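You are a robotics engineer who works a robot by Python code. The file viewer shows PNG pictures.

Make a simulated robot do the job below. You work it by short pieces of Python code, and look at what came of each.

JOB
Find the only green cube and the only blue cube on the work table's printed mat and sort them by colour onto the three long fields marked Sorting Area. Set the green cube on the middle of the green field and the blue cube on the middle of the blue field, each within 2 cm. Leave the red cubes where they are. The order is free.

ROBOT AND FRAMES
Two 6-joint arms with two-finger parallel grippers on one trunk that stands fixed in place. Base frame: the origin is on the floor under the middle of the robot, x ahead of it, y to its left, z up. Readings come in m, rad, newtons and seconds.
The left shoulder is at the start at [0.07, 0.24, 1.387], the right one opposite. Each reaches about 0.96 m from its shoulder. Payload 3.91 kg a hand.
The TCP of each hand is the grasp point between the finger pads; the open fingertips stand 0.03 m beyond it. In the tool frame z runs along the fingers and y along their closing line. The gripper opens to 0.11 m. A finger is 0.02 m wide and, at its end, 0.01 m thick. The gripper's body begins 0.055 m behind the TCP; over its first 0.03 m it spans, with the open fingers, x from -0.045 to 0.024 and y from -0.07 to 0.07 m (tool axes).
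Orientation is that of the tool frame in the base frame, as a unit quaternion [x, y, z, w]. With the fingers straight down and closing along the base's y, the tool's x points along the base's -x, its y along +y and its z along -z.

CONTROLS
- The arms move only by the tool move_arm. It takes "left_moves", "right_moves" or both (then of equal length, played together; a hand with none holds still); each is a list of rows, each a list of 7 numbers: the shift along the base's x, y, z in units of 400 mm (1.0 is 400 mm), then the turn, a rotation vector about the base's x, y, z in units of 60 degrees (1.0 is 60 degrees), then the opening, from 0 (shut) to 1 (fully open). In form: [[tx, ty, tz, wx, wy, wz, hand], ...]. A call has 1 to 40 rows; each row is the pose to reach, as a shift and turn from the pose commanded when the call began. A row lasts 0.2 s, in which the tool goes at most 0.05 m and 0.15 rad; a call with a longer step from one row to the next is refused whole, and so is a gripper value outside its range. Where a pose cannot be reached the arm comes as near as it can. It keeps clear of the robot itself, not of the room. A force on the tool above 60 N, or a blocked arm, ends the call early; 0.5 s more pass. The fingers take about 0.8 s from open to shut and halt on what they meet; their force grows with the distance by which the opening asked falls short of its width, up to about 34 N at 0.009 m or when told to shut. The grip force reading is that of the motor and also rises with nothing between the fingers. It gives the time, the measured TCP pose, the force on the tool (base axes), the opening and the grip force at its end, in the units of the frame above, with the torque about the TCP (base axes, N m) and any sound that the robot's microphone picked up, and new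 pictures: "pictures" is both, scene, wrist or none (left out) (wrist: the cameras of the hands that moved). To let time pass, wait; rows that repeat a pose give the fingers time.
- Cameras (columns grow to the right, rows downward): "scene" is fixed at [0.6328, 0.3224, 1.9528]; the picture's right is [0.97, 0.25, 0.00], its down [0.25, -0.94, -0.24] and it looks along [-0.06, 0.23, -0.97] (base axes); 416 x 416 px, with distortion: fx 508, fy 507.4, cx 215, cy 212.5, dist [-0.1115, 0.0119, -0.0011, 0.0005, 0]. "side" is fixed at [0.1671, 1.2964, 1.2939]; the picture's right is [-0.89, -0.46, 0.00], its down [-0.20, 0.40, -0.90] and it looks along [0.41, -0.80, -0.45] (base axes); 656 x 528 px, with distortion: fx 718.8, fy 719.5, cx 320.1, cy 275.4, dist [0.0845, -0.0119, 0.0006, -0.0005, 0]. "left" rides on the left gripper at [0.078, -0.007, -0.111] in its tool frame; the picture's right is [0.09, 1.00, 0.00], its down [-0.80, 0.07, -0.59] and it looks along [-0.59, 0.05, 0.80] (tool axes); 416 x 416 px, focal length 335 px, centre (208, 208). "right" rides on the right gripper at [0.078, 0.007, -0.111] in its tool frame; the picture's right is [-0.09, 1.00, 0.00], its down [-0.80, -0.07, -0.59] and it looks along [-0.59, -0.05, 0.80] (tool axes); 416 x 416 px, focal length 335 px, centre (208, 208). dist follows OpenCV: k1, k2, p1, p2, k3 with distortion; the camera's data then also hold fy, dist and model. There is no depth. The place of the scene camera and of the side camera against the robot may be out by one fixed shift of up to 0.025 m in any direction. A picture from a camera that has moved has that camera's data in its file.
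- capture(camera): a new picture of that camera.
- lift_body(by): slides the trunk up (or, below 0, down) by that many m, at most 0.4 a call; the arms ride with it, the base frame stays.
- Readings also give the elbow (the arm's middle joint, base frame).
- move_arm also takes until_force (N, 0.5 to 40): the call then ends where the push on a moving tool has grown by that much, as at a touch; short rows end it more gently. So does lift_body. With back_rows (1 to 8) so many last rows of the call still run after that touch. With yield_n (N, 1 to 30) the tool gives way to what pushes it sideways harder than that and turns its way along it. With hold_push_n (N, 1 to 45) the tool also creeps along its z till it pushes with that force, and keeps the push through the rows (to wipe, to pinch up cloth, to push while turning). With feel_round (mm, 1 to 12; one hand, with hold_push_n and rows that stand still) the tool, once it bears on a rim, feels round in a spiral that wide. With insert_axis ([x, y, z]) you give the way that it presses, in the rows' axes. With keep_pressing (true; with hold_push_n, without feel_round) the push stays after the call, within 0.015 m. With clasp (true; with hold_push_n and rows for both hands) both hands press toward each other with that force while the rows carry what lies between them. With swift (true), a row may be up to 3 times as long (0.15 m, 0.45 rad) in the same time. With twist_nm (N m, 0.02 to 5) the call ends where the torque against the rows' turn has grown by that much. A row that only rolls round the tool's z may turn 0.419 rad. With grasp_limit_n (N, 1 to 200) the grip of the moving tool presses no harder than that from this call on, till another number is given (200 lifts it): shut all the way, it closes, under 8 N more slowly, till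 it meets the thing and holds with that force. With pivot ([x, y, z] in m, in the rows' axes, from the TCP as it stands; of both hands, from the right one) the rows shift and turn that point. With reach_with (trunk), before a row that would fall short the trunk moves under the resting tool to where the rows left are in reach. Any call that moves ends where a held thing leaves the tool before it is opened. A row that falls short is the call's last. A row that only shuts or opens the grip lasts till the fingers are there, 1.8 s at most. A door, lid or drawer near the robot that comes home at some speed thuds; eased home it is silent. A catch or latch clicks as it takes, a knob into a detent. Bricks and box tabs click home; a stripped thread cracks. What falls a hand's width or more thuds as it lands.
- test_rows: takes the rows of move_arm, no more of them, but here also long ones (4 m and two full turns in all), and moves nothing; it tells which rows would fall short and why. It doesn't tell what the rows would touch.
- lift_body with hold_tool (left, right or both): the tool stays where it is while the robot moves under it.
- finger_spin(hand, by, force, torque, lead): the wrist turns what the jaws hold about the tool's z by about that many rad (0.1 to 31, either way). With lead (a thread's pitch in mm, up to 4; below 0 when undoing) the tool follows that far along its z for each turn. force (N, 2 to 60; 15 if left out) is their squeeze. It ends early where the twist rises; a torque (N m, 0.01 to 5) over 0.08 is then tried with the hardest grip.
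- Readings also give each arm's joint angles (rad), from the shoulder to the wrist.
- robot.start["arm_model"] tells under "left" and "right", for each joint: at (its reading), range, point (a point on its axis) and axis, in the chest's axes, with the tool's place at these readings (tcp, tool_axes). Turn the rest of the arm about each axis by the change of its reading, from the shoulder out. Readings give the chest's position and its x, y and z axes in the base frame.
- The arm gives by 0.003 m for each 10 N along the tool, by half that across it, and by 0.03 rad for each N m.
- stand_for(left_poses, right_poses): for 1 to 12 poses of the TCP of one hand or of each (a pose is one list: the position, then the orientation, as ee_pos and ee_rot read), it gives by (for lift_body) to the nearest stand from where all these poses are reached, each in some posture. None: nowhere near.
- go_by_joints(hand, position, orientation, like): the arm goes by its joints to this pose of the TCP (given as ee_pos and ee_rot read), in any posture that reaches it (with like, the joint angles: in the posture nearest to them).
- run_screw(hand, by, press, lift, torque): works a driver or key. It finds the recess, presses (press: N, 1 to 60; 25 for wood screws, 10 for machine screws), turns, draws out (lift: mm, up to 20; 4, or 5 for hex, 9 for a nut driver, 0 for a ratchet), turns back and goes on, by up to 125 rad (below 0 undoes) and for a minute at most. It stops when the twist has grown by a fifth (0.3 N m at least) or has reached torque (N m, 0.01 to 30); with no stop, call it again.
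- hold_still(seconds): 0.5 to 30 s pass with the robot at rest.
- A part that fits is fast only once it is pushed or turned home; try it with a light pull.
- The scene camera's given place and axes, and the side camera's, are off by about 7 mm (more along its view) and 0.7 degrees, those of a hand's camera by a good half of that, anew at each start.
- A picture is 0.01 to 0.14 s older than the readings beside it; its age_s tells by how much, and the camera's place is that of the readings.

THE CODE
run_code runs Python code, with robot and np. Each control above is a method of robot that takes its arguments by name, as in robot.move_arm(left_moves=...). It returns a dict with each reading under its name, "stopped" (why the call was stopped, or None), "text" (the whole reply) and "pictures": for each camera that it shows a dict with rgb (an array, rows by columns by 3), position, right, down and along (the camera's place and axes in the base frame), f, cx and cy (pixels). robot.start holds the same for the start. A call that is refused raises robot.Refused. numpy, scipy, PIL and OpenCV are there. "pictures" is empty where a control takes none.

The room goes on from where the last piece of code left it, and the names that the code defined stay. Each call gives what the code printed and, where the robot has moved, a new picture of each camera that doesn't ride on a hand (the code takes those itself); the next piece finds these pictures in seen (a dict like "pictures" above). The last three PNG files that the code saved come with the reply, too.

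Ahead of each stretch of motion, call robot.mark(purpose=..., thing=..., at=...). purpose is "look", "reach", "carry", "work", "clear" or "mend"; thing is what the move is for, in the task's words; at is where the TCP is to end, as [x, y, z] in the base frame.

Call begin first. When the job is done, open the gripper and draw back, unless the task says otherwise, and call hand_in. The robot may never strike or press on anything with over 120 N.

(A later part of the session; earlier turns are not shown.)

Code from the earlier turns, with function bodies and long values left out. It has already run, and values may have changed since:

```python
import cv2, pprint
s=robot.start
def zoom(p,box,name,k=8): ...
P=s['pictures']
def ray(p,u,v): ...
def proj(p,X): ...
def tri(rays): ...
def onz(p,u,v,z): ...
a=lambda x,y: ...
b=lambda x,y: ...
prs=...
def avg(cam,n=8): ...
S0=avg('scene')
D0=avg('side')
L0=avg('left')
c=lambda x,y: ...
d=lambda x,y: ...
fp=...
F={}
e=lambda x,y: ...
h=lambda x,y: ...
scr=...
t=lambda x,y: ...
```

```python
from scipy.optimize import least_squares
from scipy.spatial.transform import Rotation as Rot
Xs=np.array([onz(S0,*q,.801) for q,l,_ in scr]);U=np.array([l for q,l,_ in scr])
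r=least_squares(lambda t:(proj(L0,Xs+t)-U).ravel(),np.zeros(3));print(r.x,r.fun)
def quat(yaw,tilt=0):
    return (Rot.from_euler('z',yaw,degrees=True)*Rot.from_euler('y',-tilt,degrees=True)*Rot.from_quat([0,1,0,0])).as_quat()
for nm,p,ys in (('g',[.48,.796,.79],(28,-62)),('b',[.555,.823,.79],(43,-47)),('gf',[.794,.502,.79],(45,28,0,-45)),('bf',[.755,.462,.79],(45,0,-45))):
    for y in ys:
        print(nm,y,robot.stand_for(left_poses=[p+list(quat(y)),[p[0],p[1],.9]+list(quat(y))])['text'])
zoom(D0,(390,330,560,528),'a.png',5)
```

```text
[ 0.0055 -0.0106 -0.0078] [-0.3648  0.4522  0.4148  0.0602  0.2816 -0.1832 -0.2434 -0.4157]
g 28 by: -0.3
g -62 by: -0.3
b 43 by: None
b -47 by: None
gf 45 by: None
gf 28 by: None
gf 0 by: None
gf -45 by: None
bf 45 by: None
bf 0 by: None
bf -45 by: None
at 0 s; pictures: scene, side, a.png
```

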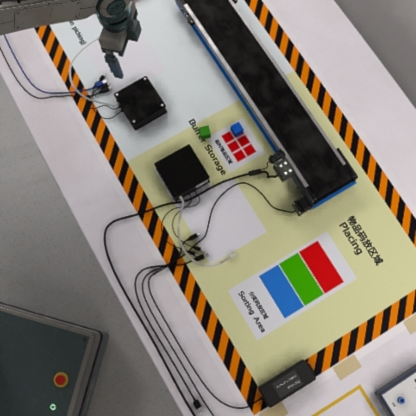

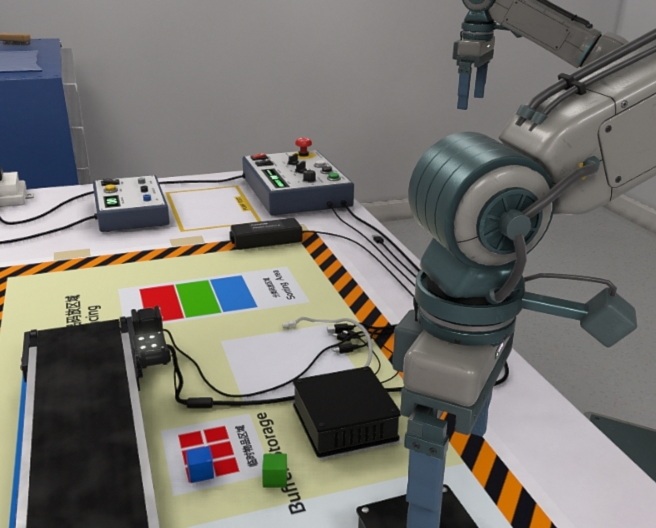

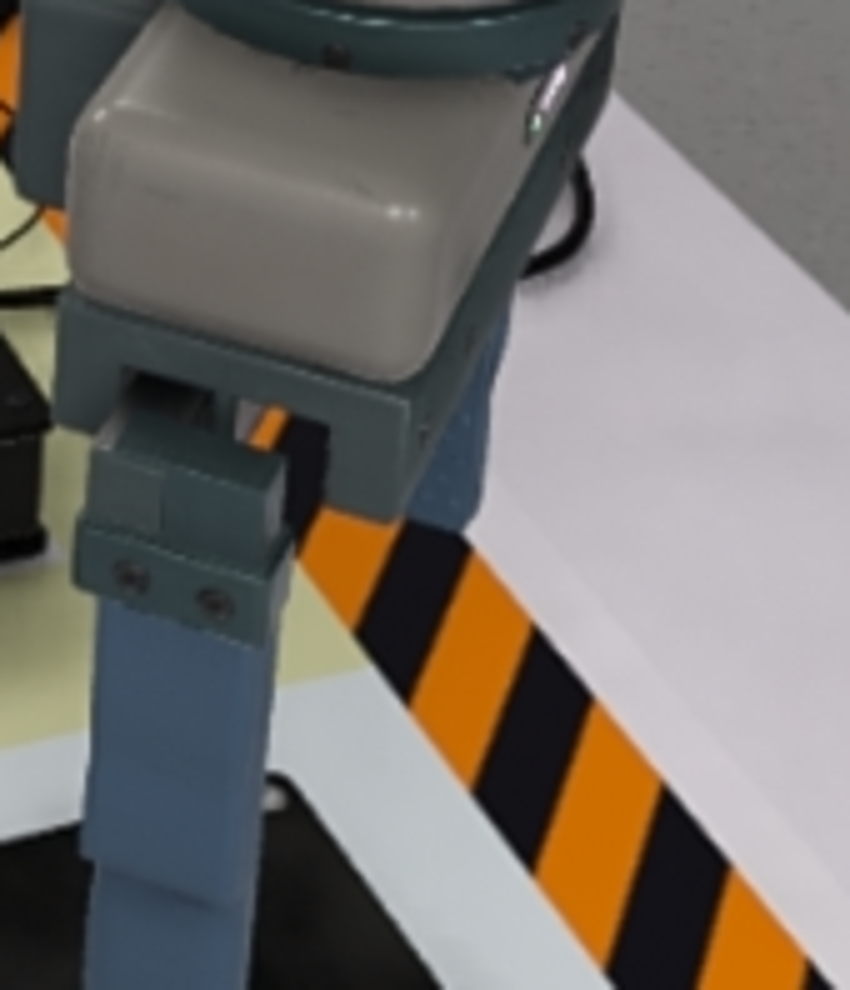

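```python
AM=s['arm_model']['left']
def fk(q,chest):
    R=np.eye(3);t=np.zeros(3);pts=[]
    for i in range(7):
        ax=np.array(AM['axis'][i]);p=np.array(AM['point'][i]);pts.append(R@p+t)
        if np.linalg.norm(ax)<.5: continue
        Ri=Rot.from_rotvec(ax/np.linalg.norm(ax)*(q[i]-AM['at'][i])).as_matrix()
        t=R@(p-Ri@p)+t;R=R@Ri
    C=np.array(s['chest axes']).T
    return C@(R@np.array(AM['tcp'])+t)+chest, C@R@np.array(AM['tool_axes']).T, np.array(pts)@C.T+chest
idx=[0,1,3,4,5,6];rg=np.array(AM['range'])[idx]
def ik(p,qt,dz,q0=None):
    chest=np.array(s['chest position'])+[0,0,dz];Rt=Rot.from_quat(qt)
    def full(x):
        q=np.zeros(7);q[idx]=x;return q
    def f(x):
        P_,R_,_=fk(full(x),chest);return np.r_[P_-p,.3*(Rot.from_matrix(R_)*Rt.inv()).as_rotvec()]
    r=least_squares(f,np.array(AM['at'] if q0 is None else q0)[idx],bounds=(rg[:,0],rg[:,1]))
    return full(r.x),np.linalg.norm(r.fun),fk(full(r.x),chest)[2]
off=np.array([.0055,-.0106,-.0078]);ZT=.753
def tcp_for(c,yaw,tilt,zt):
    z=Rot.from_quat(quat(yaw,tilt)).apply([0,0,1]);return np.array([c[0],c[1],zt+.015])-z*.022
G=np.array([.4795,.796])+off[:2];B=np.array([.5552,.8235])+off[:2];GF=np.array([.7937,.5019])+off[:2];BF=np.array([.7545,.4619])+off[:2]
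for tilt,dz in ((20,-.2),(20,-.25),(25,-.15),(25,-.2),(25,-.25),(30,-.15)):
    print('tilt',tilt,'dz',dz)
    for nm,cc,y in (('g',G,28),('b',B,43),('gf',GF,28),('gf',GF,45),('bf',BF,43)):
        q,er,pts=ik(tcp_for(cc,y,tilt,ZT),quat(y,tilt),dz);print(' ',nm,y,q.round(2),round(er,4),pts[3].round(2))
    print('  hold',ik(np.array(s['left_ee_pos']),quat(0),dz)[:2])
print('edge',onz(S0,*t(240,630),.76),onz(S0,*t(550,1245),.76),onz(D0,*h(760,445),.76))
```

```text
tilt 20 dz -0.2
  g 28 [ 0.01  1.16  0.    1.2   1.12 -1.09  0.17] 0.0 [0.09 0.62 1.02]
  b 43 [ 0.5   0.91  0.    0.86  0.7  -1.24  0.22] 0.0 [0.21 0.56 0.98]
  gf 28 [ 0.89  0.32  0.    0.73  0.11 -1.31  0.26] 0.0 [0.39 0.37 0.96]
  gf 45 [ 0.93  0.29  0.    0.67 -0.02 -1.32  0.58] 0.0 [0.4  0.36 0.97]
  bf 43 [ 0.75  0.27  0.    1.01 -0.   -1.49  0.6 ] 0.0 [0.35 0.35 0.91]
  hold (array([-0.2544,  1.571 ,  0.    ,  0.774 ,  1.7593, -1.4771, -0.814 ]), np.float64(0.0467747491144982))
tilt 20 dz -0.25
  g 28 [-0.04  1.28  0.    1.27  1.22 -1.1   0.23] 0.0 [0.08 0.63 1.02]
  b 43 [ 0.5   0.97  0.    0.95  0.72 -1.34  0.25] 0.0 [0.2  0.58 0.94]
  gf 28 [ 0.91  0.33  0.    0.83  0.12 -1.43  0.26] 0.0 [0.39 0.37 0.92]
  gf 45 [ 0.94  0.3   0.    0.78 -0.01 -1.45  0.57] 0.0 [0.4  0.36 0.92]
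  bf 43 [ 0.78  0.28  0.    1.09  0.01 -1.6   0.58] 0.0 [0.36 0.35 0.87]
  hold (array([-0.037 ,  1.571 ,  0.    ,  0.7565,  1.6028, -1.6357, -0.8147]), np.float64(0.05078663900587381))
tilt 25 dz -0.15
  g 28 [-0.02  1.08  0.    1.16  1.06 -0.93  0.15] 0.0 [0.09 0.6  1.04]
  b 43 [ 0.43  0.87  0.    0.83  0.68 -1.06  0.23] 0.0 [0.2  0.55 1.01]
  gf 28 [ 0.83  0.3   0.    0.7   0.09 -1.13  0.29] 0.0 [0.37 0.36 0.99]
  gf 45 [ 0.88  0.27  0.    0.62 -0.08 -1.15  0.63] 0.0 [0.39 0.35 1.  ]
  bf 43 [ 0.69  0.24  0.    0.97 -0.07 -1.32  0.63] 0.0 [0.34 0.34 0.94]
  hold (array([-0.4533,  1.571 ,  0.    ,  0.8142,  1.8972, -1.311 , -0.811 ]), np.float64(0.03684581604589031))
tilt 25 dz -0.2
  g 28 [-0.1   1.2   0.    1.26  1.15 -0.94  0.23] 0.0 [0.08 0.62 1.04]
  b 43 [ 0.41  0.94  0.    0.95  0.71 -1.15  0.29] 0.0 [0.18 0.57 0.97]
  gf 28 [ 0.83  0.32  0.    0.84  0.1  -1.27  0.29] 0.0 [0.37 0.37 0.94]
  gf 45 [ 0.87  0.28  0.    0.77 -0.07 -1.3   0.61] 0.0 [0.38 0.35 0.95]
  bf 43 [ 0.71  0.25  0.    1.08 -0.06 -1.44  0.62] 0.0 [0.34 0.34 0.9 ]
  hold (array([-0.2544,  1.571 ,  0.    ,  0.774 ,  1.7593, -1.4771, -0.814 ]), np.float64(0.0467747491144982))
tilt 25 dz -0.25
  g 28 [-0.2   1.36  0.    1.33  1.28 -0.9   0.31] 0.0 [0.07 0.64 1.05]
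  b 43 [ 0.41  1.    0.    1.04  0.75 -1.24  0.32] 0.0 [0.18 0.58 0.94]
  gf 28 [ 0.85  0.33  0.    0.93  0.1  -1.38  0.28] 0.0 [0.37 0.37 0.9 ]
  gf 45 [ 0.89  0.29  0.    0.88 -0.06 -1.42  0.59] 0.0 [0.39 0.36 0.9 ]
  bf 43 [ 0.74  0.27  0.    1.16 -0.05 -1.55  0.6 ] 0.0 [0.35 0.35 0.86]
  hold (array([-0.037 ,  1.571 ,  0.    ,  0.7565,  1.6028, -1.6357, -0.8147]), np.float64(0.05078663900587381))
tilt 30 dz -0.15
  g 28 [-0.1   1.1   0.    1.21  1.05 -0.8   0.21] 0.0 [0.07 0.61 1.05]
  b 43 [ 0.35  0.89  0.    0.91  0.67 -0.97  0.31] 0.0 [0.18 0.56 1.  ]
  gf 28 [ 0.76  0.3   0.    0.79  0.06 -1.08  0.32] 0.0 [0.35 0.36 0.97]
  gf 45 [ 0.82  0.26  0.    0.71 -0.14 -1.12  0.67] 0.0 [0.37 0.34 0.98]
  bf 43 [ 0.64  0.23  0.    1.03 -0.13 -1.26  0.66] 0.0 [0.33 0.33 0.93]
  hold (array([-0.4533,  1.571 ,  0.    ,  0.8142,  1.8972, -1.311 , -0.811 ]), np.float64(0.03684581604589031))
edge [0.2365 0.5297 0.76  ] [0.6068 0.1361 0.76  ] [0.6619 0.0825 0.76  ]
at 0 s; pictures: none, as the robot has not moved
```

```python
def zax(y,tl): return Rot.from_quat(quat(y,tl)).apply([0,0,1])
for tilt,dz in ((20,-.17),(22,-.16),(25,-.12),(25,-.14),(28,-.12)):
    print('tilt',tilt,'dz',dz)
    for nm,cc,y,dd in (('g',G,28,0),('ghov',G,28,-.09*zax(28,tilt)),('gup',G,28,np.array([.02,-.02,.11])),('b',B,43,0),('bhov',B,43,-.09*zax(43,tilt)),('gf',GF,45,0),('bf',BF,45,0)):
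        q,er,pts=ik(tcp_for(cc,y,tilt,ZT)+dd,quat(y,tilt),dz);print(' ',nm,y,q.round(2),round(er,4),pts[3].round(2))
```

```text
tilt 20 dz -0.17
  g 28 [ 0.04  1.09  0.    1.15  1.07 -1.07  0.12] 0.0 [0.1  0.6  1.03]
  ghov 28 [-0.47  1.57  0.    1.38  1.54 -0.78  0.35] 0.0051 [0.09 0.65 1.21]
  gup 28 [ 0.04  1.26  0.    1.33  1.17 -1.2   0.28] 0.0 [0.1  0.63 1.09]
  b 43 [ 0.51  0.88  0.    0.78  0.68 -1.18  0.19] 0.0 [0.21 0.56 1.  ]
  bhov 43 [ 0.34  1.04  0.    1.13  0.83 -1.34  0.38] 0.0 [0.16 0.59 1.03]
  gf 45 [ 0.94  0.28  0.    0.57 -0.03 -1.24  0.59] 0.0 [0.4  0.35 1.  ]
  bf 45 [ 0.75  0.25  0.    0.94 -0.02 -1.42  0.64] 0.0 [0.35 0.34 0.94]
tilt 22 dz -0.16
  g 28 [ 0.02  1.08  0.    1.15  1.06 -1.01  0.13] 0.0 [0.09 0.6  1.04]
  ghov 28 [-0.51  1.57  0.    1.39  1.51 -0.71  0.39] 0.0072 [0.09 0.65 1.22]
  gup 28 [-0.01  1.27  0.    1.34  1.17 -1.13  0.3 ] 0.0 [0.09 0.63 1.11]
  b 43 [ 0.48  0.88  0.    0.8   0.68 -1.13  0.2 ] 0.0 [0.21 0.55 1.  ]
  bhov 43 [ 0.28  1.05  0.    1.16  0.83 -1.28  0.41] 0.0 [0.15 0.59 1.04]
  gf 45 [ 0.91  0.27  0.    0.59 -0.05 -1.2   0.6 ] 0.0 [0.39 0.35 1.  ]
  bf 45 [ 0.72  0.25  0.    0.95 -0.05 -1.38  0.65] 0.0 [0.35 0.34 0.94]
tilt 25 dz -0.12
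  g 28 [ 0.02  1.01  0.    1.09  1.02 -0.91  0.09] 0.0 [0.09 0.59 1.05]
  ghov 28 [-0.46  1.43  0.    1.4   1.32 -0.69  0.43] 0.0 [0.06 0.65 1.21]
  gup 28 [-0.04  1.21  0.    1.33  1.1  -1.02  0.3 ] 0.0 [0.08 0.62 1.12]
  b 43 [ 0.46  0.83  0.    0.73  0.66 -0.99  0.19] 0.0 [0.21 0.54 1.03]
  bhov 43 [ 0.21  1.01  0.    1.16  0.8  -1.15  0.44] 0.0 [0.13 0.59 1.06]
  gf 45 [ 0.91  0.26  0.    0.48 -0.1  -1.04  0.64] 0.0 [0.39 0.34 1.04]
  bf 45 [ 0.69  0.23  0.    0.88 -0.1  -1.24  0.68] 0.0 [0.34 0.33 0.97]
tilt 25 dz -0.14
  g 28 [-0.01  1.06  0.    1.14  1.04 -0.92  0.13] 0.0 [0.09 0.6  1.05]
  ghov 28 [-0.6   1.57  0.    1.41  1.45 -0.58  0.46] 0.0059 [0.09 0.65 1.24]
  gup 28 [-0.07  1.26  0.    1.35  1.15 -1.02  0.33] 0.0 [0.08 0.63 1.12]
  b 43 [ 0.44  0.86  0.    0.8   0.67 -1.03  0.22] 0.0 [0.2  0.55 1.01]
  bhov 43 [ 0.21  1.04  0.    1.19  0.82 -1.18  0.46] 0.0 [0.13 0.59 1.05]
  gf 45 [ 0.88  0.26  0.    0.58 -0.09 -1.12  0.63] 0.0 [0.39 0.35 1.01]
  bf 45 [ 0.69  0.23  0.    0.94 -0.09 -1.3   0.68] 0.0 [0.34 0.33 0.95]
tilt 28 dz -0.12
  g 28 [-0.03  1.02  0.    1.12  1.02 -0.83  0.13] 0.0 [0.08 0.59 1.05]
  ghov 28 [-0.68  1.57  0.    1.43  1.35 -0.46  0.58] 0.0016 [0.09 0.65 1.26]
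  gup 28 [-0.11  1.24  0.    1.36  1.11 -0.93  0.35] 0.0 [0.07 0.63 1.13]
  b 43 [ 0.4   0.84  0.    0.79  0.66 -0.94  0.23] 0.0 [0.2  0.55 1.02]
  bhov 43 [ 0.14  1.03  0.    1.21  0.79 -1.09  0.5 ] 0.0 [0.12 0.59 1.06]
  gf 45 [ 0.86  0.25  0.    0.56 -0.13 -1.03  0.67] 0.0 [0.38 0.34 1.02]
  bf 45 [ 0.67  0.22  0.    0.92 -0.14 -1.21  0.7 ] 0.0 [0.33 0.33 0.97]
at 0 s; pictures: none, as the robot has not moved
```

```python
TILT=24;DZ=-.15
cmd={'p':np.array(s['left_ee_pos']),'R':Rot.from_quat(s['left_ee_rot']),'g':1.0}
def ease(n):
    u=np.arange(1,n+1)/n;return u*u*(3-2*u)*.7+.3*u
def mkrows(ps,Rs,gs):
    return [list((p-cmd['p'])/.4)+list((R*cmd['R'].inv()).as_rotvec()/np.radians(60))+[float(g)] for p,R,g in zip(ps,Rs,gs)]
def line(p,R,g,n):
    u=ease(n);rv=(R*cmd['R'].inv()).as_rotvec()
    return [cmd['p']+(p-cmd['p'])*x for x in u],[Rot.from_rotvec(rv*x)*cmd['R'] for x in u],[min(1,max(0,cmd['g']+(g-cmd['g'])*x)) for x in u]
def go(ps,Rs,gs,**kw):
    r=robot.move_arm(left_moves=mkrows(ps,Rs,gs),pictures=kw.pop('pictures','wrist'),**kw)
    if r['stopped']: cmd.update(p=np.array(r['left_ee_pos']),R=Rot.from_quat(r['left_ee_rot']),g=gs[-1])
    else: cmd.update(p=np.array(ps[-1]),R=Rs[-1],g=gs[-1])
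    show(r);return r
def show(r):
    print({k:r[k] for k in r if k.startswith('left') or k in('stopped','clock','chest position','right_ee_pos') or 'sound' in k})
RG=Rot.from_quat(quat(28,TILT))
hov=tcp_for(G,28,TILT,ZT)-.055*zax(28,TILT)
print(hov,ik(hov,quat(28,TILT),DZ)[:2])
path=line(hov-[0,0,DZ],RG,.55,7)
print(robot.test_rows(left_moves=mkrows(*path))['text'])
for p,R,g in zip(*path): print(p,ik(p,R.as_quat(),0)[:2])
```

```text
[0.4573 0.7707 0.8383] (array([-0.2491,  1.2947,  0.    ,  1.3336,  1.2279, -0.8612,  0.3151]), np.float64(1.4578170341628684e-09))
every row is in reach
[0.2975 0.8706 0.9442] (array([-0.2916,  1.2934,  0.    ,  0.8829,  1.5644, -1.1421, -0.6897]), np.float64(1.499277841555789e-08))
[0.3224 0.8551 0.9511] (array([-0.3549,  1.3295,  0.    ,  0.9767,  1.6157, -1.0566, -0.5461]), np.float64(9.057126049030709e-14))
[0.3536 0.8355 0.9597] (array([-0.4047,  1.3662,  0.    ,  1.0801,  1.6337, -0.9544, -0.3624]), np.float64(6.557074476028445e-09))
[0.387  0.8147 0.9689] (array([-0.4093,  1.382 ,  0.    ,  1.1759,  1.5781, -0.8721, -0.1512]), np.float64(2.15520848866582e-12))
[0.4183 0.7951 0.9776] (array([-0.3606,  1.3627,  0.    ,  1.2533,  1.4502, -0.8401,  0.0601]), np.float64(1.0481063957881745e-08))
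[0.4431 0.7796 0.9844] (array([-0.2937,  1.324 ,  0.    ,  1.3065,  1.3128, -0.8471,  0.2258]), np.float64(5.39444934127922e-11))
[0.4573 0.7707 0.9883] (array([-0.2491,  1.2947,  0.    ,  1.3336,  1.2279, -0.8612,  0.3151]), np.float64(1.4573718615381203e-09))
at 0 s; pictures: scene, side
```

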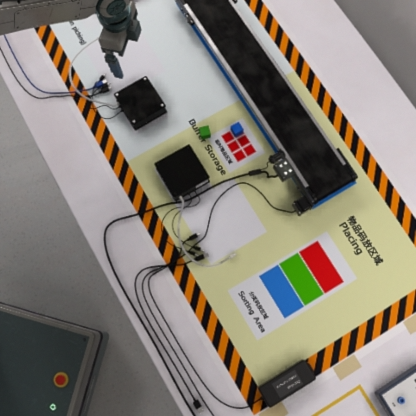

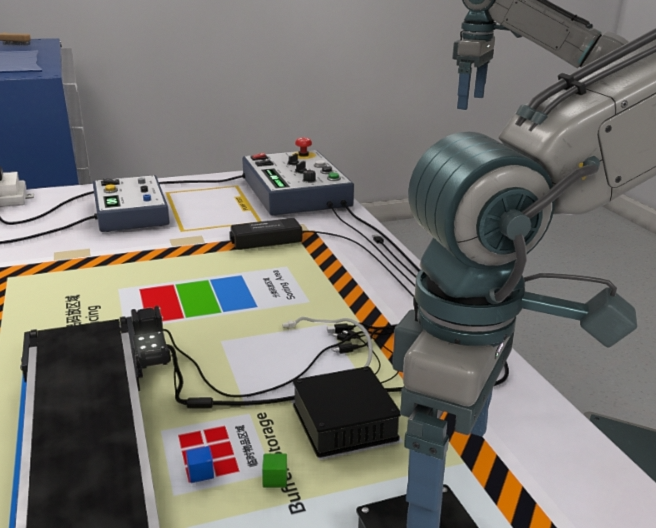

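```python
robot.mark(purpose="reach",thing="green cube",at=[float(v) for v in tcp_for(G,28,TILT,ZT)])
r=go(*path)
L1=avg('left');S1=avg('scene');D1=avg('side');r1=r
zoom(L1,(0,0,416,416),'a.png',2)
print(proj(L1,[[*G,ZT+.025],[*B,ZT+.025]])*2+1)
```

```text
{'stopped': None, 'clock': 2.8, 'left_ee_pos': [0.4566, 0.7687, 0.9914], 'left_ee_rot': [-0.238, 0.949, 0.05, 0.202], 'left_wrist_force': [0.1, 0.0, -0.6], 'left_ft_torque': [-0.01, 0.02, -0.01], 'left_gripper_width': 0.0611, 'left_gripper_force': 0.1, 'left_joint angles': [-0.321, 1.354, 0.0, 1.365, 1.272, -0.81, 0.36], 'left_elbow': [0.0607, 0.6413, 1.298], 'right_ee_pos': [0.5991, -0.2395, 0.9593], "left joints allow a turn about the tool's z of": [3.316, -2.618], 'chest position': [0.0027, 0.0023, 1.3871]}
[[431.5461  -8.3939]
 [393.3718 152.8952]]
at 3 s; pictures: scene, side, a.png
```

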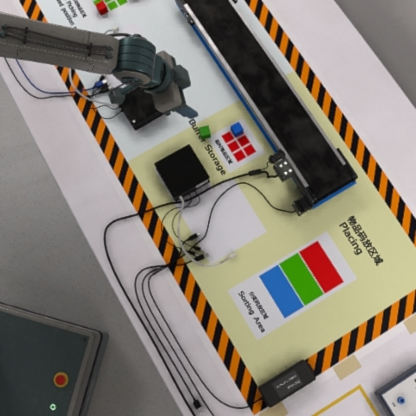

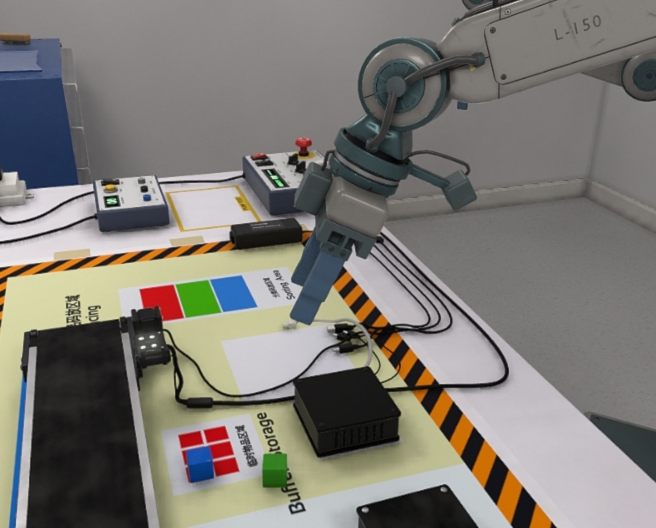

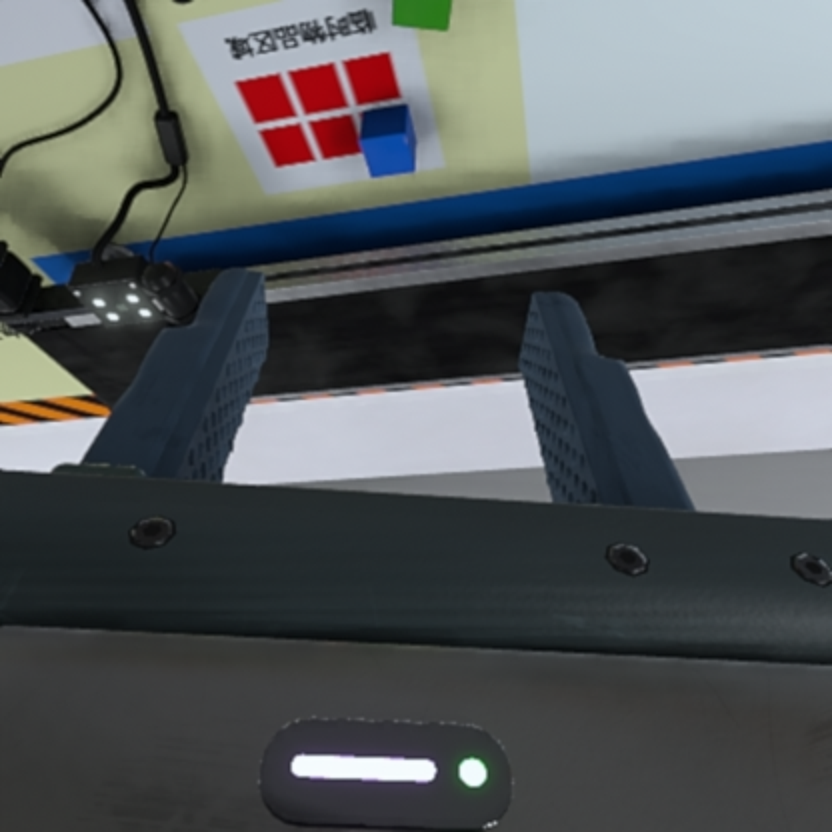

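```python
zoom(S1,(70,0,150,40),'a.png',12)
Xm={k:tri([ray(P['scene'],*q),ray(P['side'],*r_)])[0] for k,(q,r_) in prs.items()}
obs={'r1':(402,97),'r2':(235,81),'r3':(277,167),'w1':(179,22),'w2':(267,194),'w3':(445,167),'btop':(389,154)}
obs['r1']=(390,52)
X=np.array([Xm[k] for k in obs]);U1=np.array([h(*obs[k]) for k in obs])
rr=least_squares(lambda t:(proj(L1,X+t)-U1).ravel(),np.zeros(3));print(rr.x,rr.fun)
# fingertip check of hand camera
R_=Rot.from_quat(r1['left_ee_rot']);w=r1['left_gripper_width']/2
print(proj(L1,r1['left_ee_pos']+R_.apply([[.01,-w,.03],[-.01,-w,.03],[.01,w,.03],[-.01,w,.03]]))*2+1)
```

```text
[ 0.0114 -0.0106 -0.0118] [ 0.1092 -0.4025  0.1174  0.289   0.2902  0.0455 -0.1652  0.3691 -0.293
 -0.3741  0.4649 -0.3953 -0.488   0.3738]
[[284.5648 281.6405]
 [286.8304 356.1724]
 [547.1079 303.1548]
 [530.9334 374.7656]]
at 3 s; pictures: a.png
```

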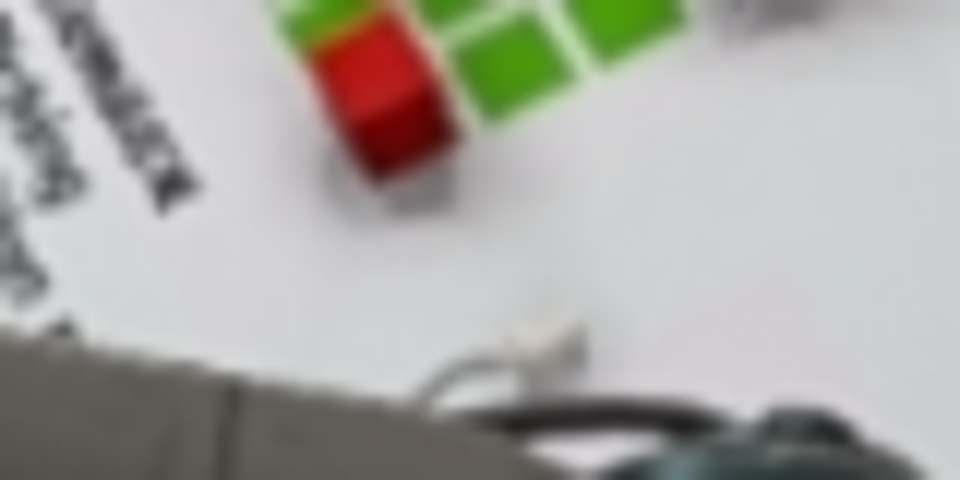

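```python
r2=robot.lift_body(by=DZ);show(r2)
cmd['p']=cmd['p']+[0,0,DZ]
L2=avg('left');S2=avg('scene');D2=avg('side')
zoom(L2,(0,0,416,260),'a.png',3)
zoom(D2,(170,340,370,510),'b.png',6)
zoom(L1,(0,0,416,260),'c.png',3)
print(cmd['p'])
```

```text
{'stopped': None, 'clock': 5.3, 'left_ee_pos': [0.4556, 0.7707, 0.8422], 'left_ee_rot': [-0.238, 0.949, 0.05, 0.202], 'left_wrist_force': [-0.7, 0.4, 0.9], 'left_ft_torque': [-0.04, 0.0, 0.0], 'left_gripper_width': 0.0611, 'left_gripper_force': 0.1, 'left_joint angles': [-0.323, 1.356, 0.0, 1.365, 1.274, -0.81, 0.36], 'left_elbow': [0.063, 0.6409, 1.1491], 'right_ee_pos': [0.5986, -0.2373, 0.8091], 'chest position': [0.0033, 0.0028, 1.2367]}
[0.4573 0.7707 0.8383]
at 5 s; pictures: scene, side, a.png, b.png, c.png
```

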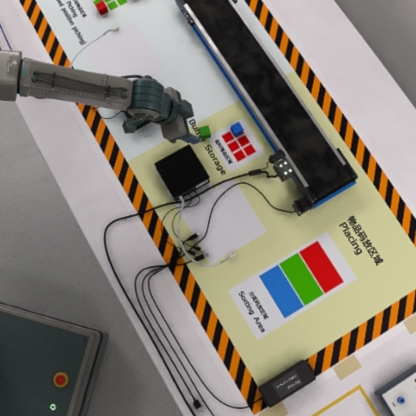

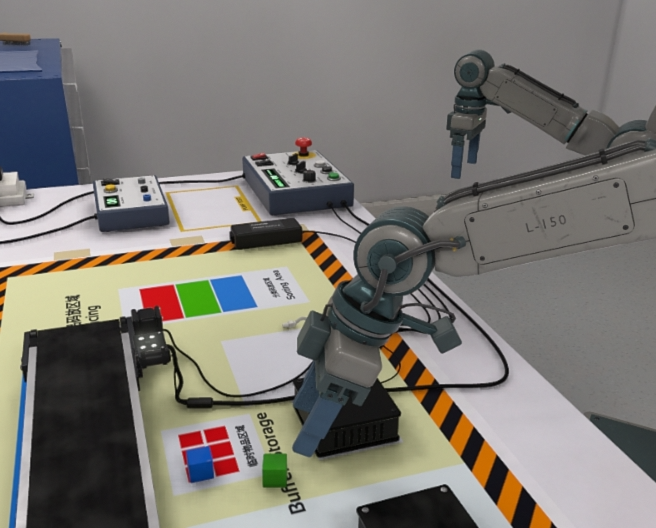

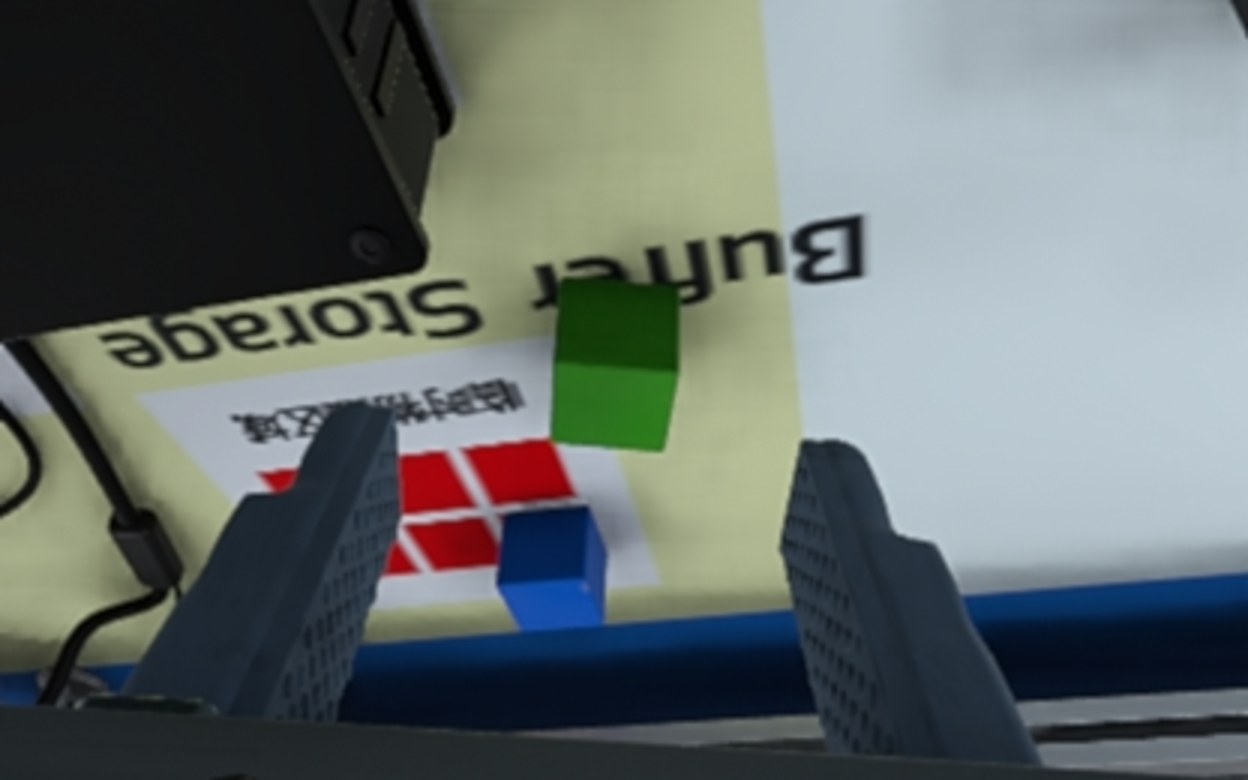

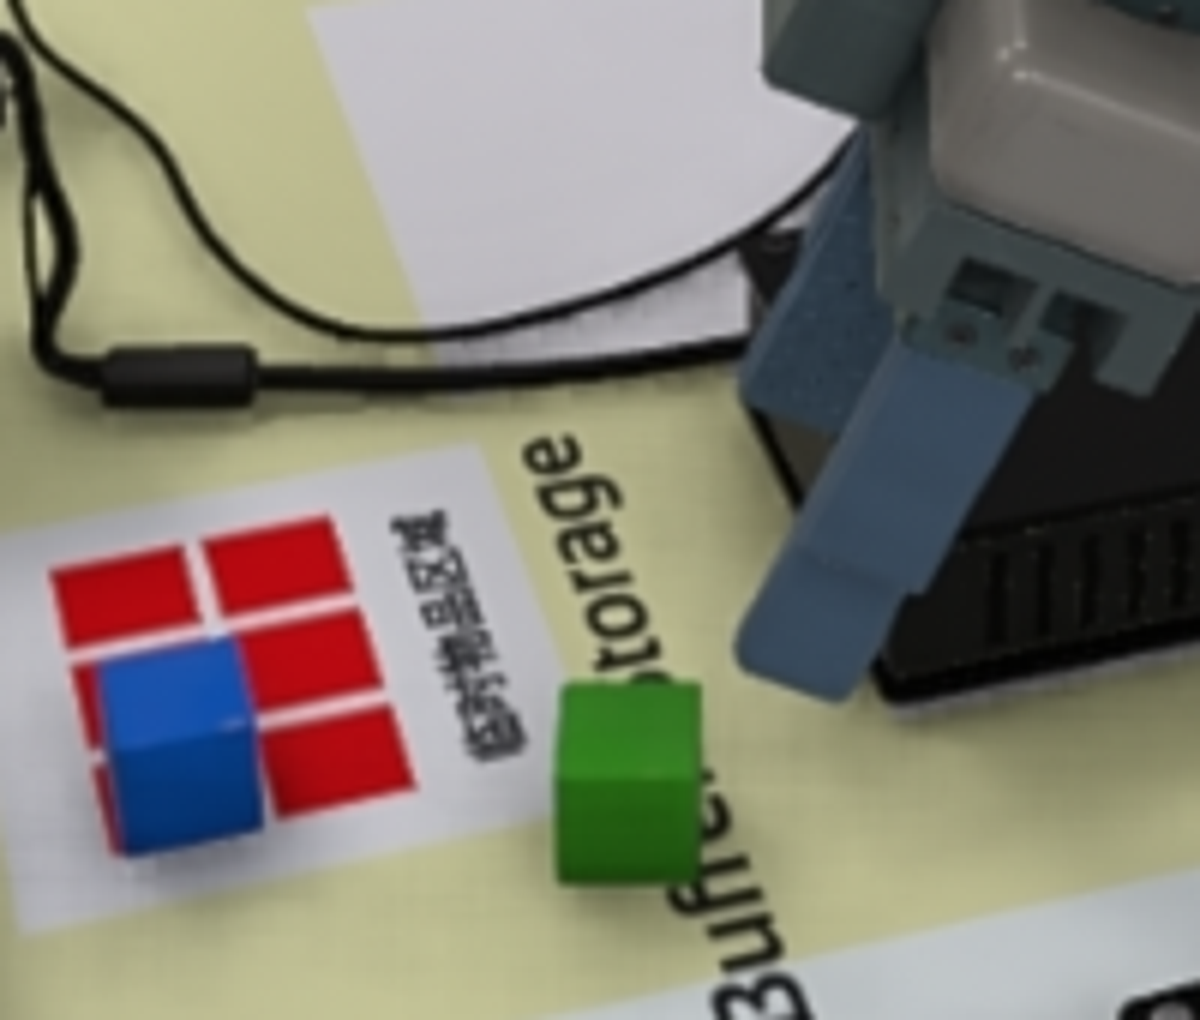

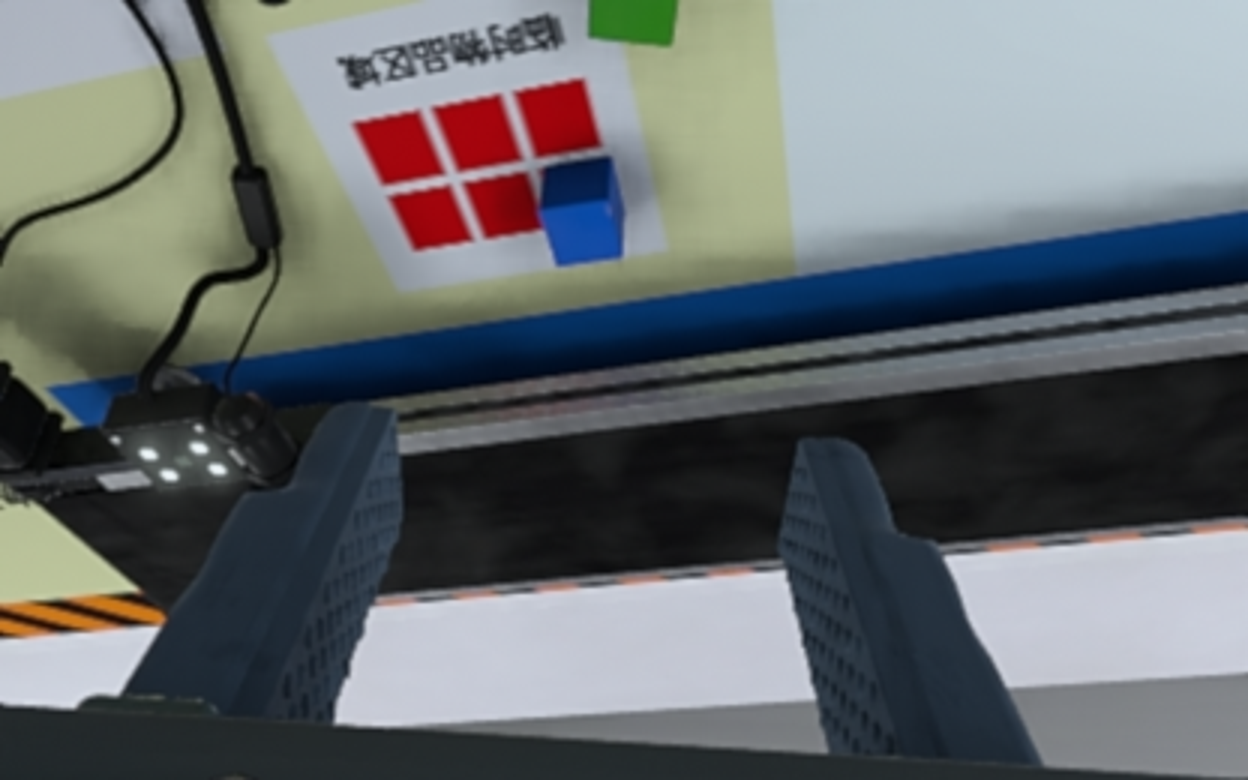

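```python
def adj(p,x,shift=0):
    q=dict(p);M=np.array([p['right'],p['down'],p['along']]).T
    q['position']=np.array(p['position'])+M@x[:3]+shift
    M=M@Rot.from_rotvec(x[3:6]).as_matrix();q['right'],q['down'],q['along']=M.T;return q
views={'S':S0,'D':D0,'L0':L0,'L1':L1,'L2':L2}
OB=[] # (view, landmark, uv)
for k,(q,r_) in {**{'p'+k:v for k,v in prs.items()},**{'f'+k:v for k,v in fp.items()}}.items(): OB+=[('S',k,q),('D',k,r_)]
for i,(q,l,sd) in enumerate(scr): OB+=[('S','s%d'%i,q),('L0','s%d'%i,l)]
OB+=[('D','s2',h(730,1020)),('D','s3',h(890,978))]
for k,v in {'pr1':(585,77),'pr2':(352,122),'pr3':(415,251),'pw1':(267,34),'pw2':(400,292),'pw3':(668,250),'pbtop':(583,231),'gA':(589,38),'gB':(672,46),'bA':(540,208),'bB':(611,198),'bC':(623,258),'bD':(557,267)}.items(): OB.append(('L1',k,t(*v)))
for k,v in {'pr1':(551,438),'pr2':(255,472),'pw1':(136,395),'pw3':(661,583),'pbtop':(553,607),'pgtop':(612,408),'gA':(551,441),'gB':(664,452),'gC':(679,371),'gD':(554,361),'bA':(497,585),'bB':(590,579),'bC':(605,626),'bD':(521,631)}.items(): OB.append(('L2',k,t(*v)))
for k,v in {'gA':(681,322),'gD':(821,322),'gC':(821,419),'gB':(675,419),'bD':(218,295),'bA':(356,274),'bB':(377,369),'bC':(232,392)}.items(): OB.append(('D',k,b(*v)))
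def tool(r,v): return np.array(r['left_ee_pos'])+Rot.from_quat(r['left_ee_rot']).apply(v)
d2=lambda x,y:(170+x/6-.5,340+y/6-.5)
KN=[('L2',tool(r2,[0,-w,.03]),t(399,465),1.5),('L2',tool(r2,[0,w,.03]),t(790,492),1.5),
    ('L0',tool(s,[0,-.055,.03]),h(161,300),1.5),('L0',tool(s,[0,.055,.03]),h(627,337),1.5),
    ('D',tool(r2,[0,w+.005,.03]),d2(788,686),2.),('D',tool(r2,[0,-w,.03]),d2(790,420),2.),
    ('D',tool(s,[0,-.055,.03]),(390+425/5-.5,330+524/5-.5),2.5)]
def ba():
    names=sorted({o[1] for o in OB});X0=np.array([tri([ray(views[v],*uv) for v,k,uv in OB if k==n])[0] for n in names])
    flat=[i for i,n in enumerate(names) if n[0]=='f' or n[:2] in('pr','pw')]
    def cams(x): return {k:adj(p,x[0:6],x[18:21]) if k=='S' else adj(p,x[6:12],x[18:21]) if k=='D' else adj(p,x[12:18]) for k,p in views.items()}
    def f(x):
        C=cams(x);X=x[22:].reshape(-1,3);res=[]
        for v in views:
            oo=[o for o in OB if o[0]==v]
            res.append(((proj(C[v],X[[names.index(o[1]) for o in oo]])-np.array([o[2] for o in oo]))/(.4 if v in 'SD' else .8)).ravel())
        for v,Xk,uv,sg in KN: res.append((proj(C[v],Xk)[0]-uv)/sg)
        res.append(x[:21]/np.r_[[.005]*3,[.008]*3,[.005]*3,[.008]*3,[.003]*3,[.005]*3,[.015]*3]);res.append((X[flat,2]-x[21])/.0003)
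        return np.concatenate(res)
    r=least_squares(f,np.r_[np.zeros(21),.755,X0.ravel()],x_scale=.01)
    return cams(r.x),dict(zip(names,r.x[22:].reshape(-1,3))),r.x[:22],r
C,LM,xx,rb=ba();print(xx,np.sqrt(np.mean(rb.fun**2)))
for v,Xk,uv,sg in KN: print(v,proj(C[v],Xk)[0]-uv)
for n in 'gb':
    X=np.array([LM[n+k] for k in 'ABCD']);print(n,X.mean(0),LM['p'+n+'top'],[np.degrees(np.arctan2(*(X[(i+1)%4]-X[i])[[1,0]])).round(1)%90 for i in range(4)],[np.linalg.norm(X[(i+1)%4]-X[i]).round(4) for i in range(4)])
    print('field',np.mean([LM['f'+n+k] for k in '1234'],0))
print('box corner',onz(C['L2'],*t(428,268),xx[21]+.04),onz(C['L2'],*t(0,343),xx[21]+.04))
```

```text
[-0.0003 -0.0005 -0.0001 -0.0026 -0.0027 -0.0016 -0.0014  0.0008  0.0016
  0.0016  0.0022 -0.007   0.0045  0.003   0.003   0.0035  0.0053  0.0032
  0.0122 -0.0004 -0.0105  0.7492] 0.4169151512609658
L2 [0.8664 0.858 ]
L2 [-0.5967  1.4658]
L0 [ 1.9498 -1.1437]
L0 [-1.0017 -1.6463]
D [ 0.756  -3.3429]
D [ 1.0087 -0.665 ]
D [-1.9662 -1.062 ]
g [0.4904 0.7925 0.7736] [0.4905 0.7925 0.7734] [np.float64(28.599999999999994), np.float64(27.599999999999994), np.float64(29.299999999999997), np.float64(27.6)] [np.float64(0.0243), np.float64(0.0248), np.float64(0.0243), np.float64(0.0245)]
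field [0.8044 0.4993 0.7492]
b [0.5656 0.8209 0.7739] [0.5653 0.8207 0.7737] [np.float64(43.19999999999999), np.float64(41.2), np.float64(42.1), np.float64(42.80000000000001)] [np.float64(0.025), np.float64(0.0247), np.float64(0.0243), np.float64(0.0242)]
field [0.7653 0.4591 0.7492]
box corner [0.4647 0.7435 0.7892] [0.5212 0.6891 0.7892]
at 5 s; pictures: none, as the robot has not moved
```

```python
for r_,L_ in ((s,L0),(r1,L1),(r2,L2)): print(L_['position']-tool(r_,[.078,-.007,-.111]))
ZT=.7495;G=np.array([.4904,.7925]);B=np.array([.5655,.8208]);GF=np.array([.8044,.4993]);BF=np.array([.7653,.4591])
cmd['p']=np.array(r2['left_ee_pos'])
tg=tcp_for(G,28,TILT,ZT+.0015)
robot.mark(purpose="reach",thing="green cube",at=[float(v) for v in tg])
r3=go(*line(tg,RG,.55,5));print(tg)
L3=avg('left',4)
zoom(L3,(0,0,416,260),'a.png',3)
zoom(avg('side',4),(170,358,370,528),'b.png',5)
```

```text
[-0.0009 -0.0007  0.0029]
[-0.0015  0.0002  0.0007]
[-0.001  -0.0017  0.0002]
{'stopped': None, 'clock': 7.6, 'left_ee_pos': [0.4834, 0.7859, 0.786], 'left_ee_rot': [-0.238, 0.949, 0.05, 0.202], 'left_wrist_force': [-0.6, -0.5, -0.1], 'left_ft_torque': [0.04, -0.01, 0.01], 'left_gripper_width': 0.0611, 'left_gripper_force': 0.1, 'left_joint angles': [0.019, 1.065, 0.0, 1.131, 1.049, -0.962, 0.122], 'left_elbow': [0.0942, 0.6029, 1.0396], 'right_ee_pos': [0.5986, -0.2385, 0.8091], "left joints allow a turn about the tool's z of": [2.967, -2.793], 'chest position': [0.0037, 0.0029, 1.2366]}
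[0.4825 0.7883 0.7861]
at 8 s; pictures: scene, side, a.png, b.png
```

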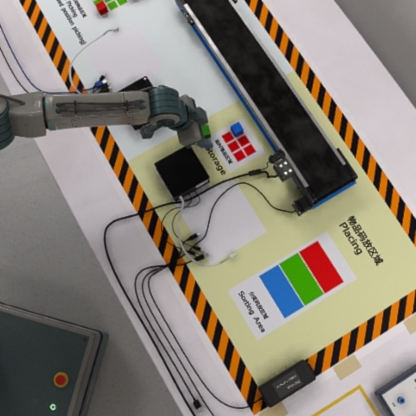

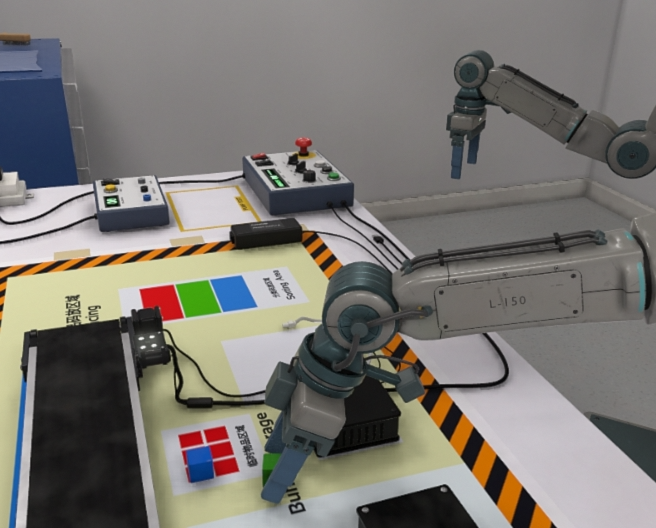

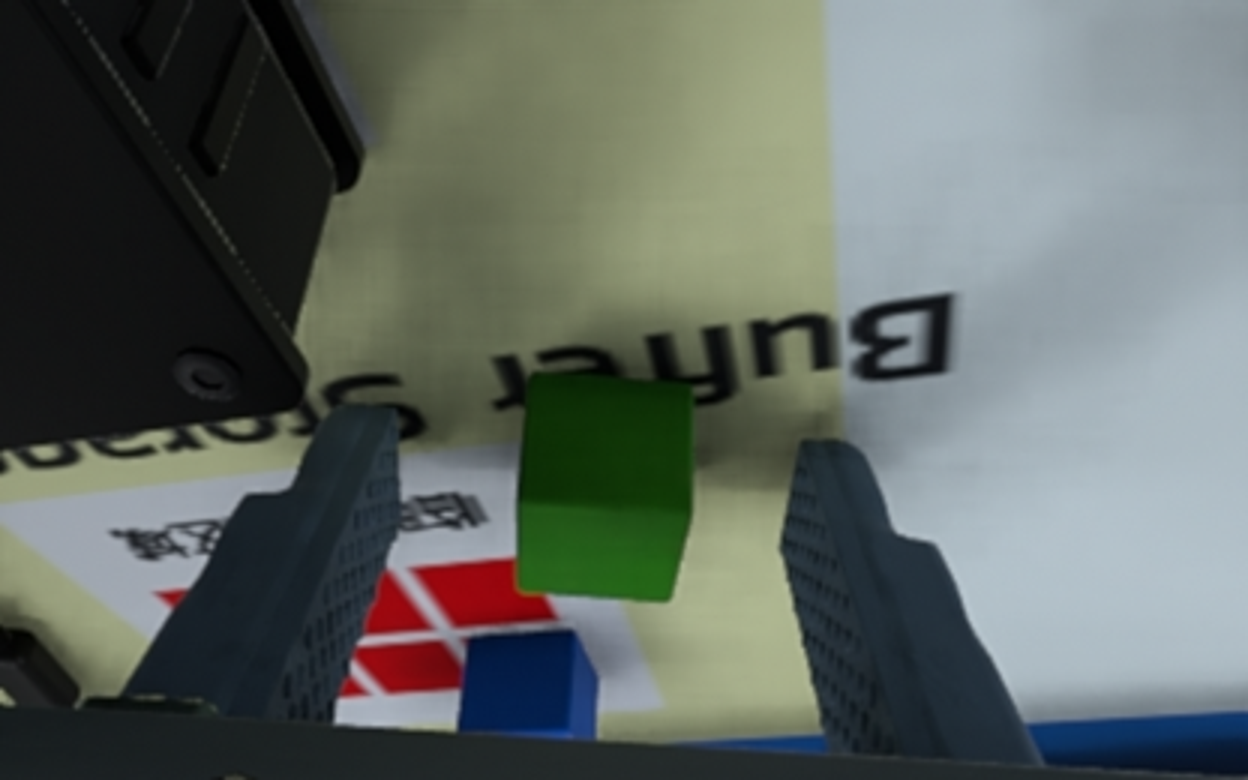

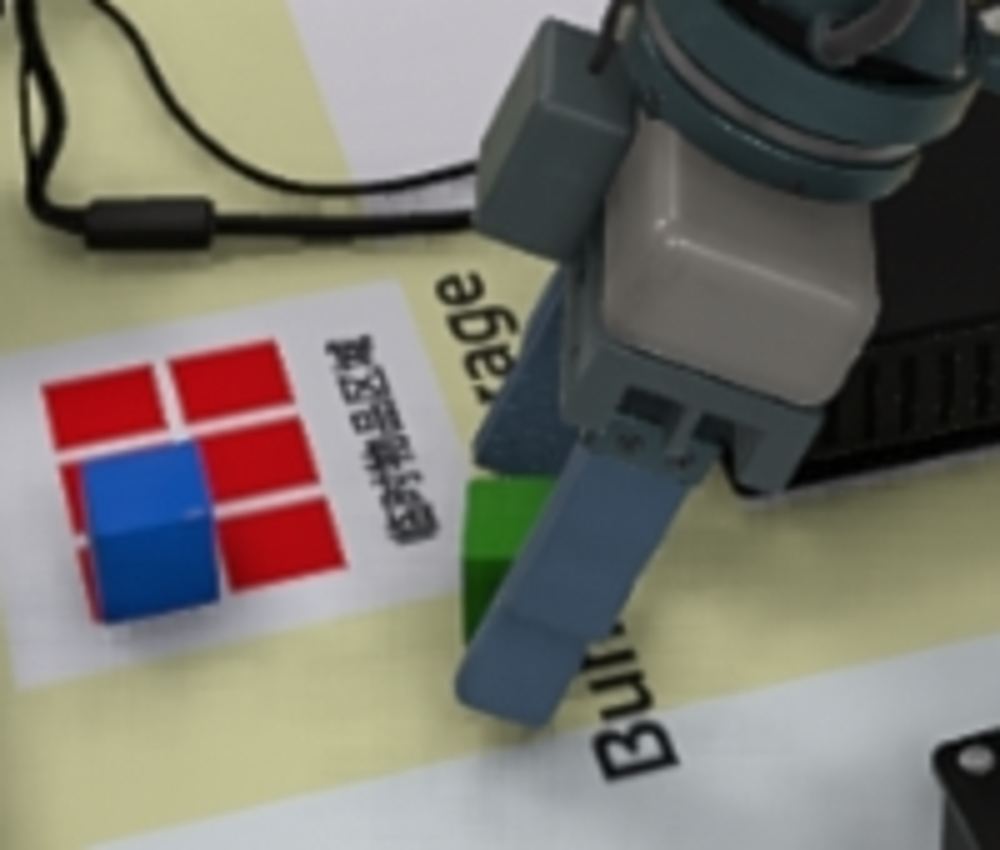

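```python
r4=go([cmd['p']],[cmd['R']],[0.],grasp_limit_n=20)
L4=avg('left',4);zoom(L4,(0,0,416,260),'a.png',3)
def bez(ctrl,R,g,n,gspan=(0,1)):
    from math import comb
    cp=np.array([cmd['p']]+list(ctrl));m=len(cp)-1;u=np.linspace(0,1,400)
    cv=sum(comb(m,i)*(u**i*(1-u)**(m-i))[:,None]*cp[i] for i in range(m+1))
    sl=np.r_[0,np.cumsum(np.linalg.norm(np.diff(cv,axis=0),axis=1))];sl/=sl[-1]
    es=ease(n);rv=(R*cmd['R'].inv()).as_rotvec()
    ps=[np.array([np.interp(x,sl,cv[:,k]) for k in range(3)]) for x in es]
    rs=np.clip((es-.08)/.8,0,1)
    return ps,[Rot.from_rotvec(rv*x)*cmd['R'] for x in rs],[cmd['g']+(g-cmd['g'])*float(np.clip((x-gspan[0])/(gspan[1]-gspan[0]),0,1)) for x in es]
YP=45;RP=Rot.from_quat(quat(YP,TILT))
tp=tcp_for(GF,YP,TILT,ZT+.0015)
path=bez([cmd['p']+[0,0,.12],tp+[0,0,.14],tp+[0,0,.025]],RP,0.,16)
print(robot.test_rows(left_moves=mkrows(path[0]+[tp],path[1]+[RP],path[2]+[0]))['text']);print(np.array(path[0]))
```

```text
{'stopped': None, 'clock': 9.3, 'left_ee_pos': [0.4835, 0.7864, 0.7858], 'left_ee_rot': [-0.237, 0.949, 0.048, 0.203], 'left_wrist_force': [0.0, 0.2, 0.1], 'left_mean force': [-0.03, 0.2, -0.01], 'left_ft_torque': [0.0, -0.02, 0.0], 'left_gripper_width': 0.0242, 'left_gripper_force': 18.1, 'left_joint angles': [0.019, 1.066, 0.0, 1.127, 1.058, -0.958, 0.117], 'left_elbow': [0.0942, 0.6029, 1.0396], 'right_ee_pos': [0.5985, -0.2385, 0.8091], "left joints allow a turn about the tool's z of": [2.967, -2.793], 'chest position': [0.0037, 0.0029, 1.2366]}
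every row is in reach
[[0.4838 0.7871 0.7993]
 [0.4906 0.7808 0.8177]
 [0.5046 0.7677 0.8363]
 [0.5247 0.7488 0.8525]
 [0.5492 0.7258 0.8655]
 [0.5769 0.6999 0.8755]
 [0.6066 0.6722 0.8825]
 [0.6374 0.6434 0.8865]
 [0.6682 0.6145 0.8875]
 [0.6983 0.5863 0.8854]
 [0.7267 0.5598 0.88  ]
 [0.7522 0.5359 0.8711]
 [0.7736 0.5159 0.8584]
 [0.789  0.5015 0.8419]
 [0.7966 0.4944 0.8243]
 [0.7981 0.493  0.8111]]
at 9 s; pictures: scene, side, a.png
```

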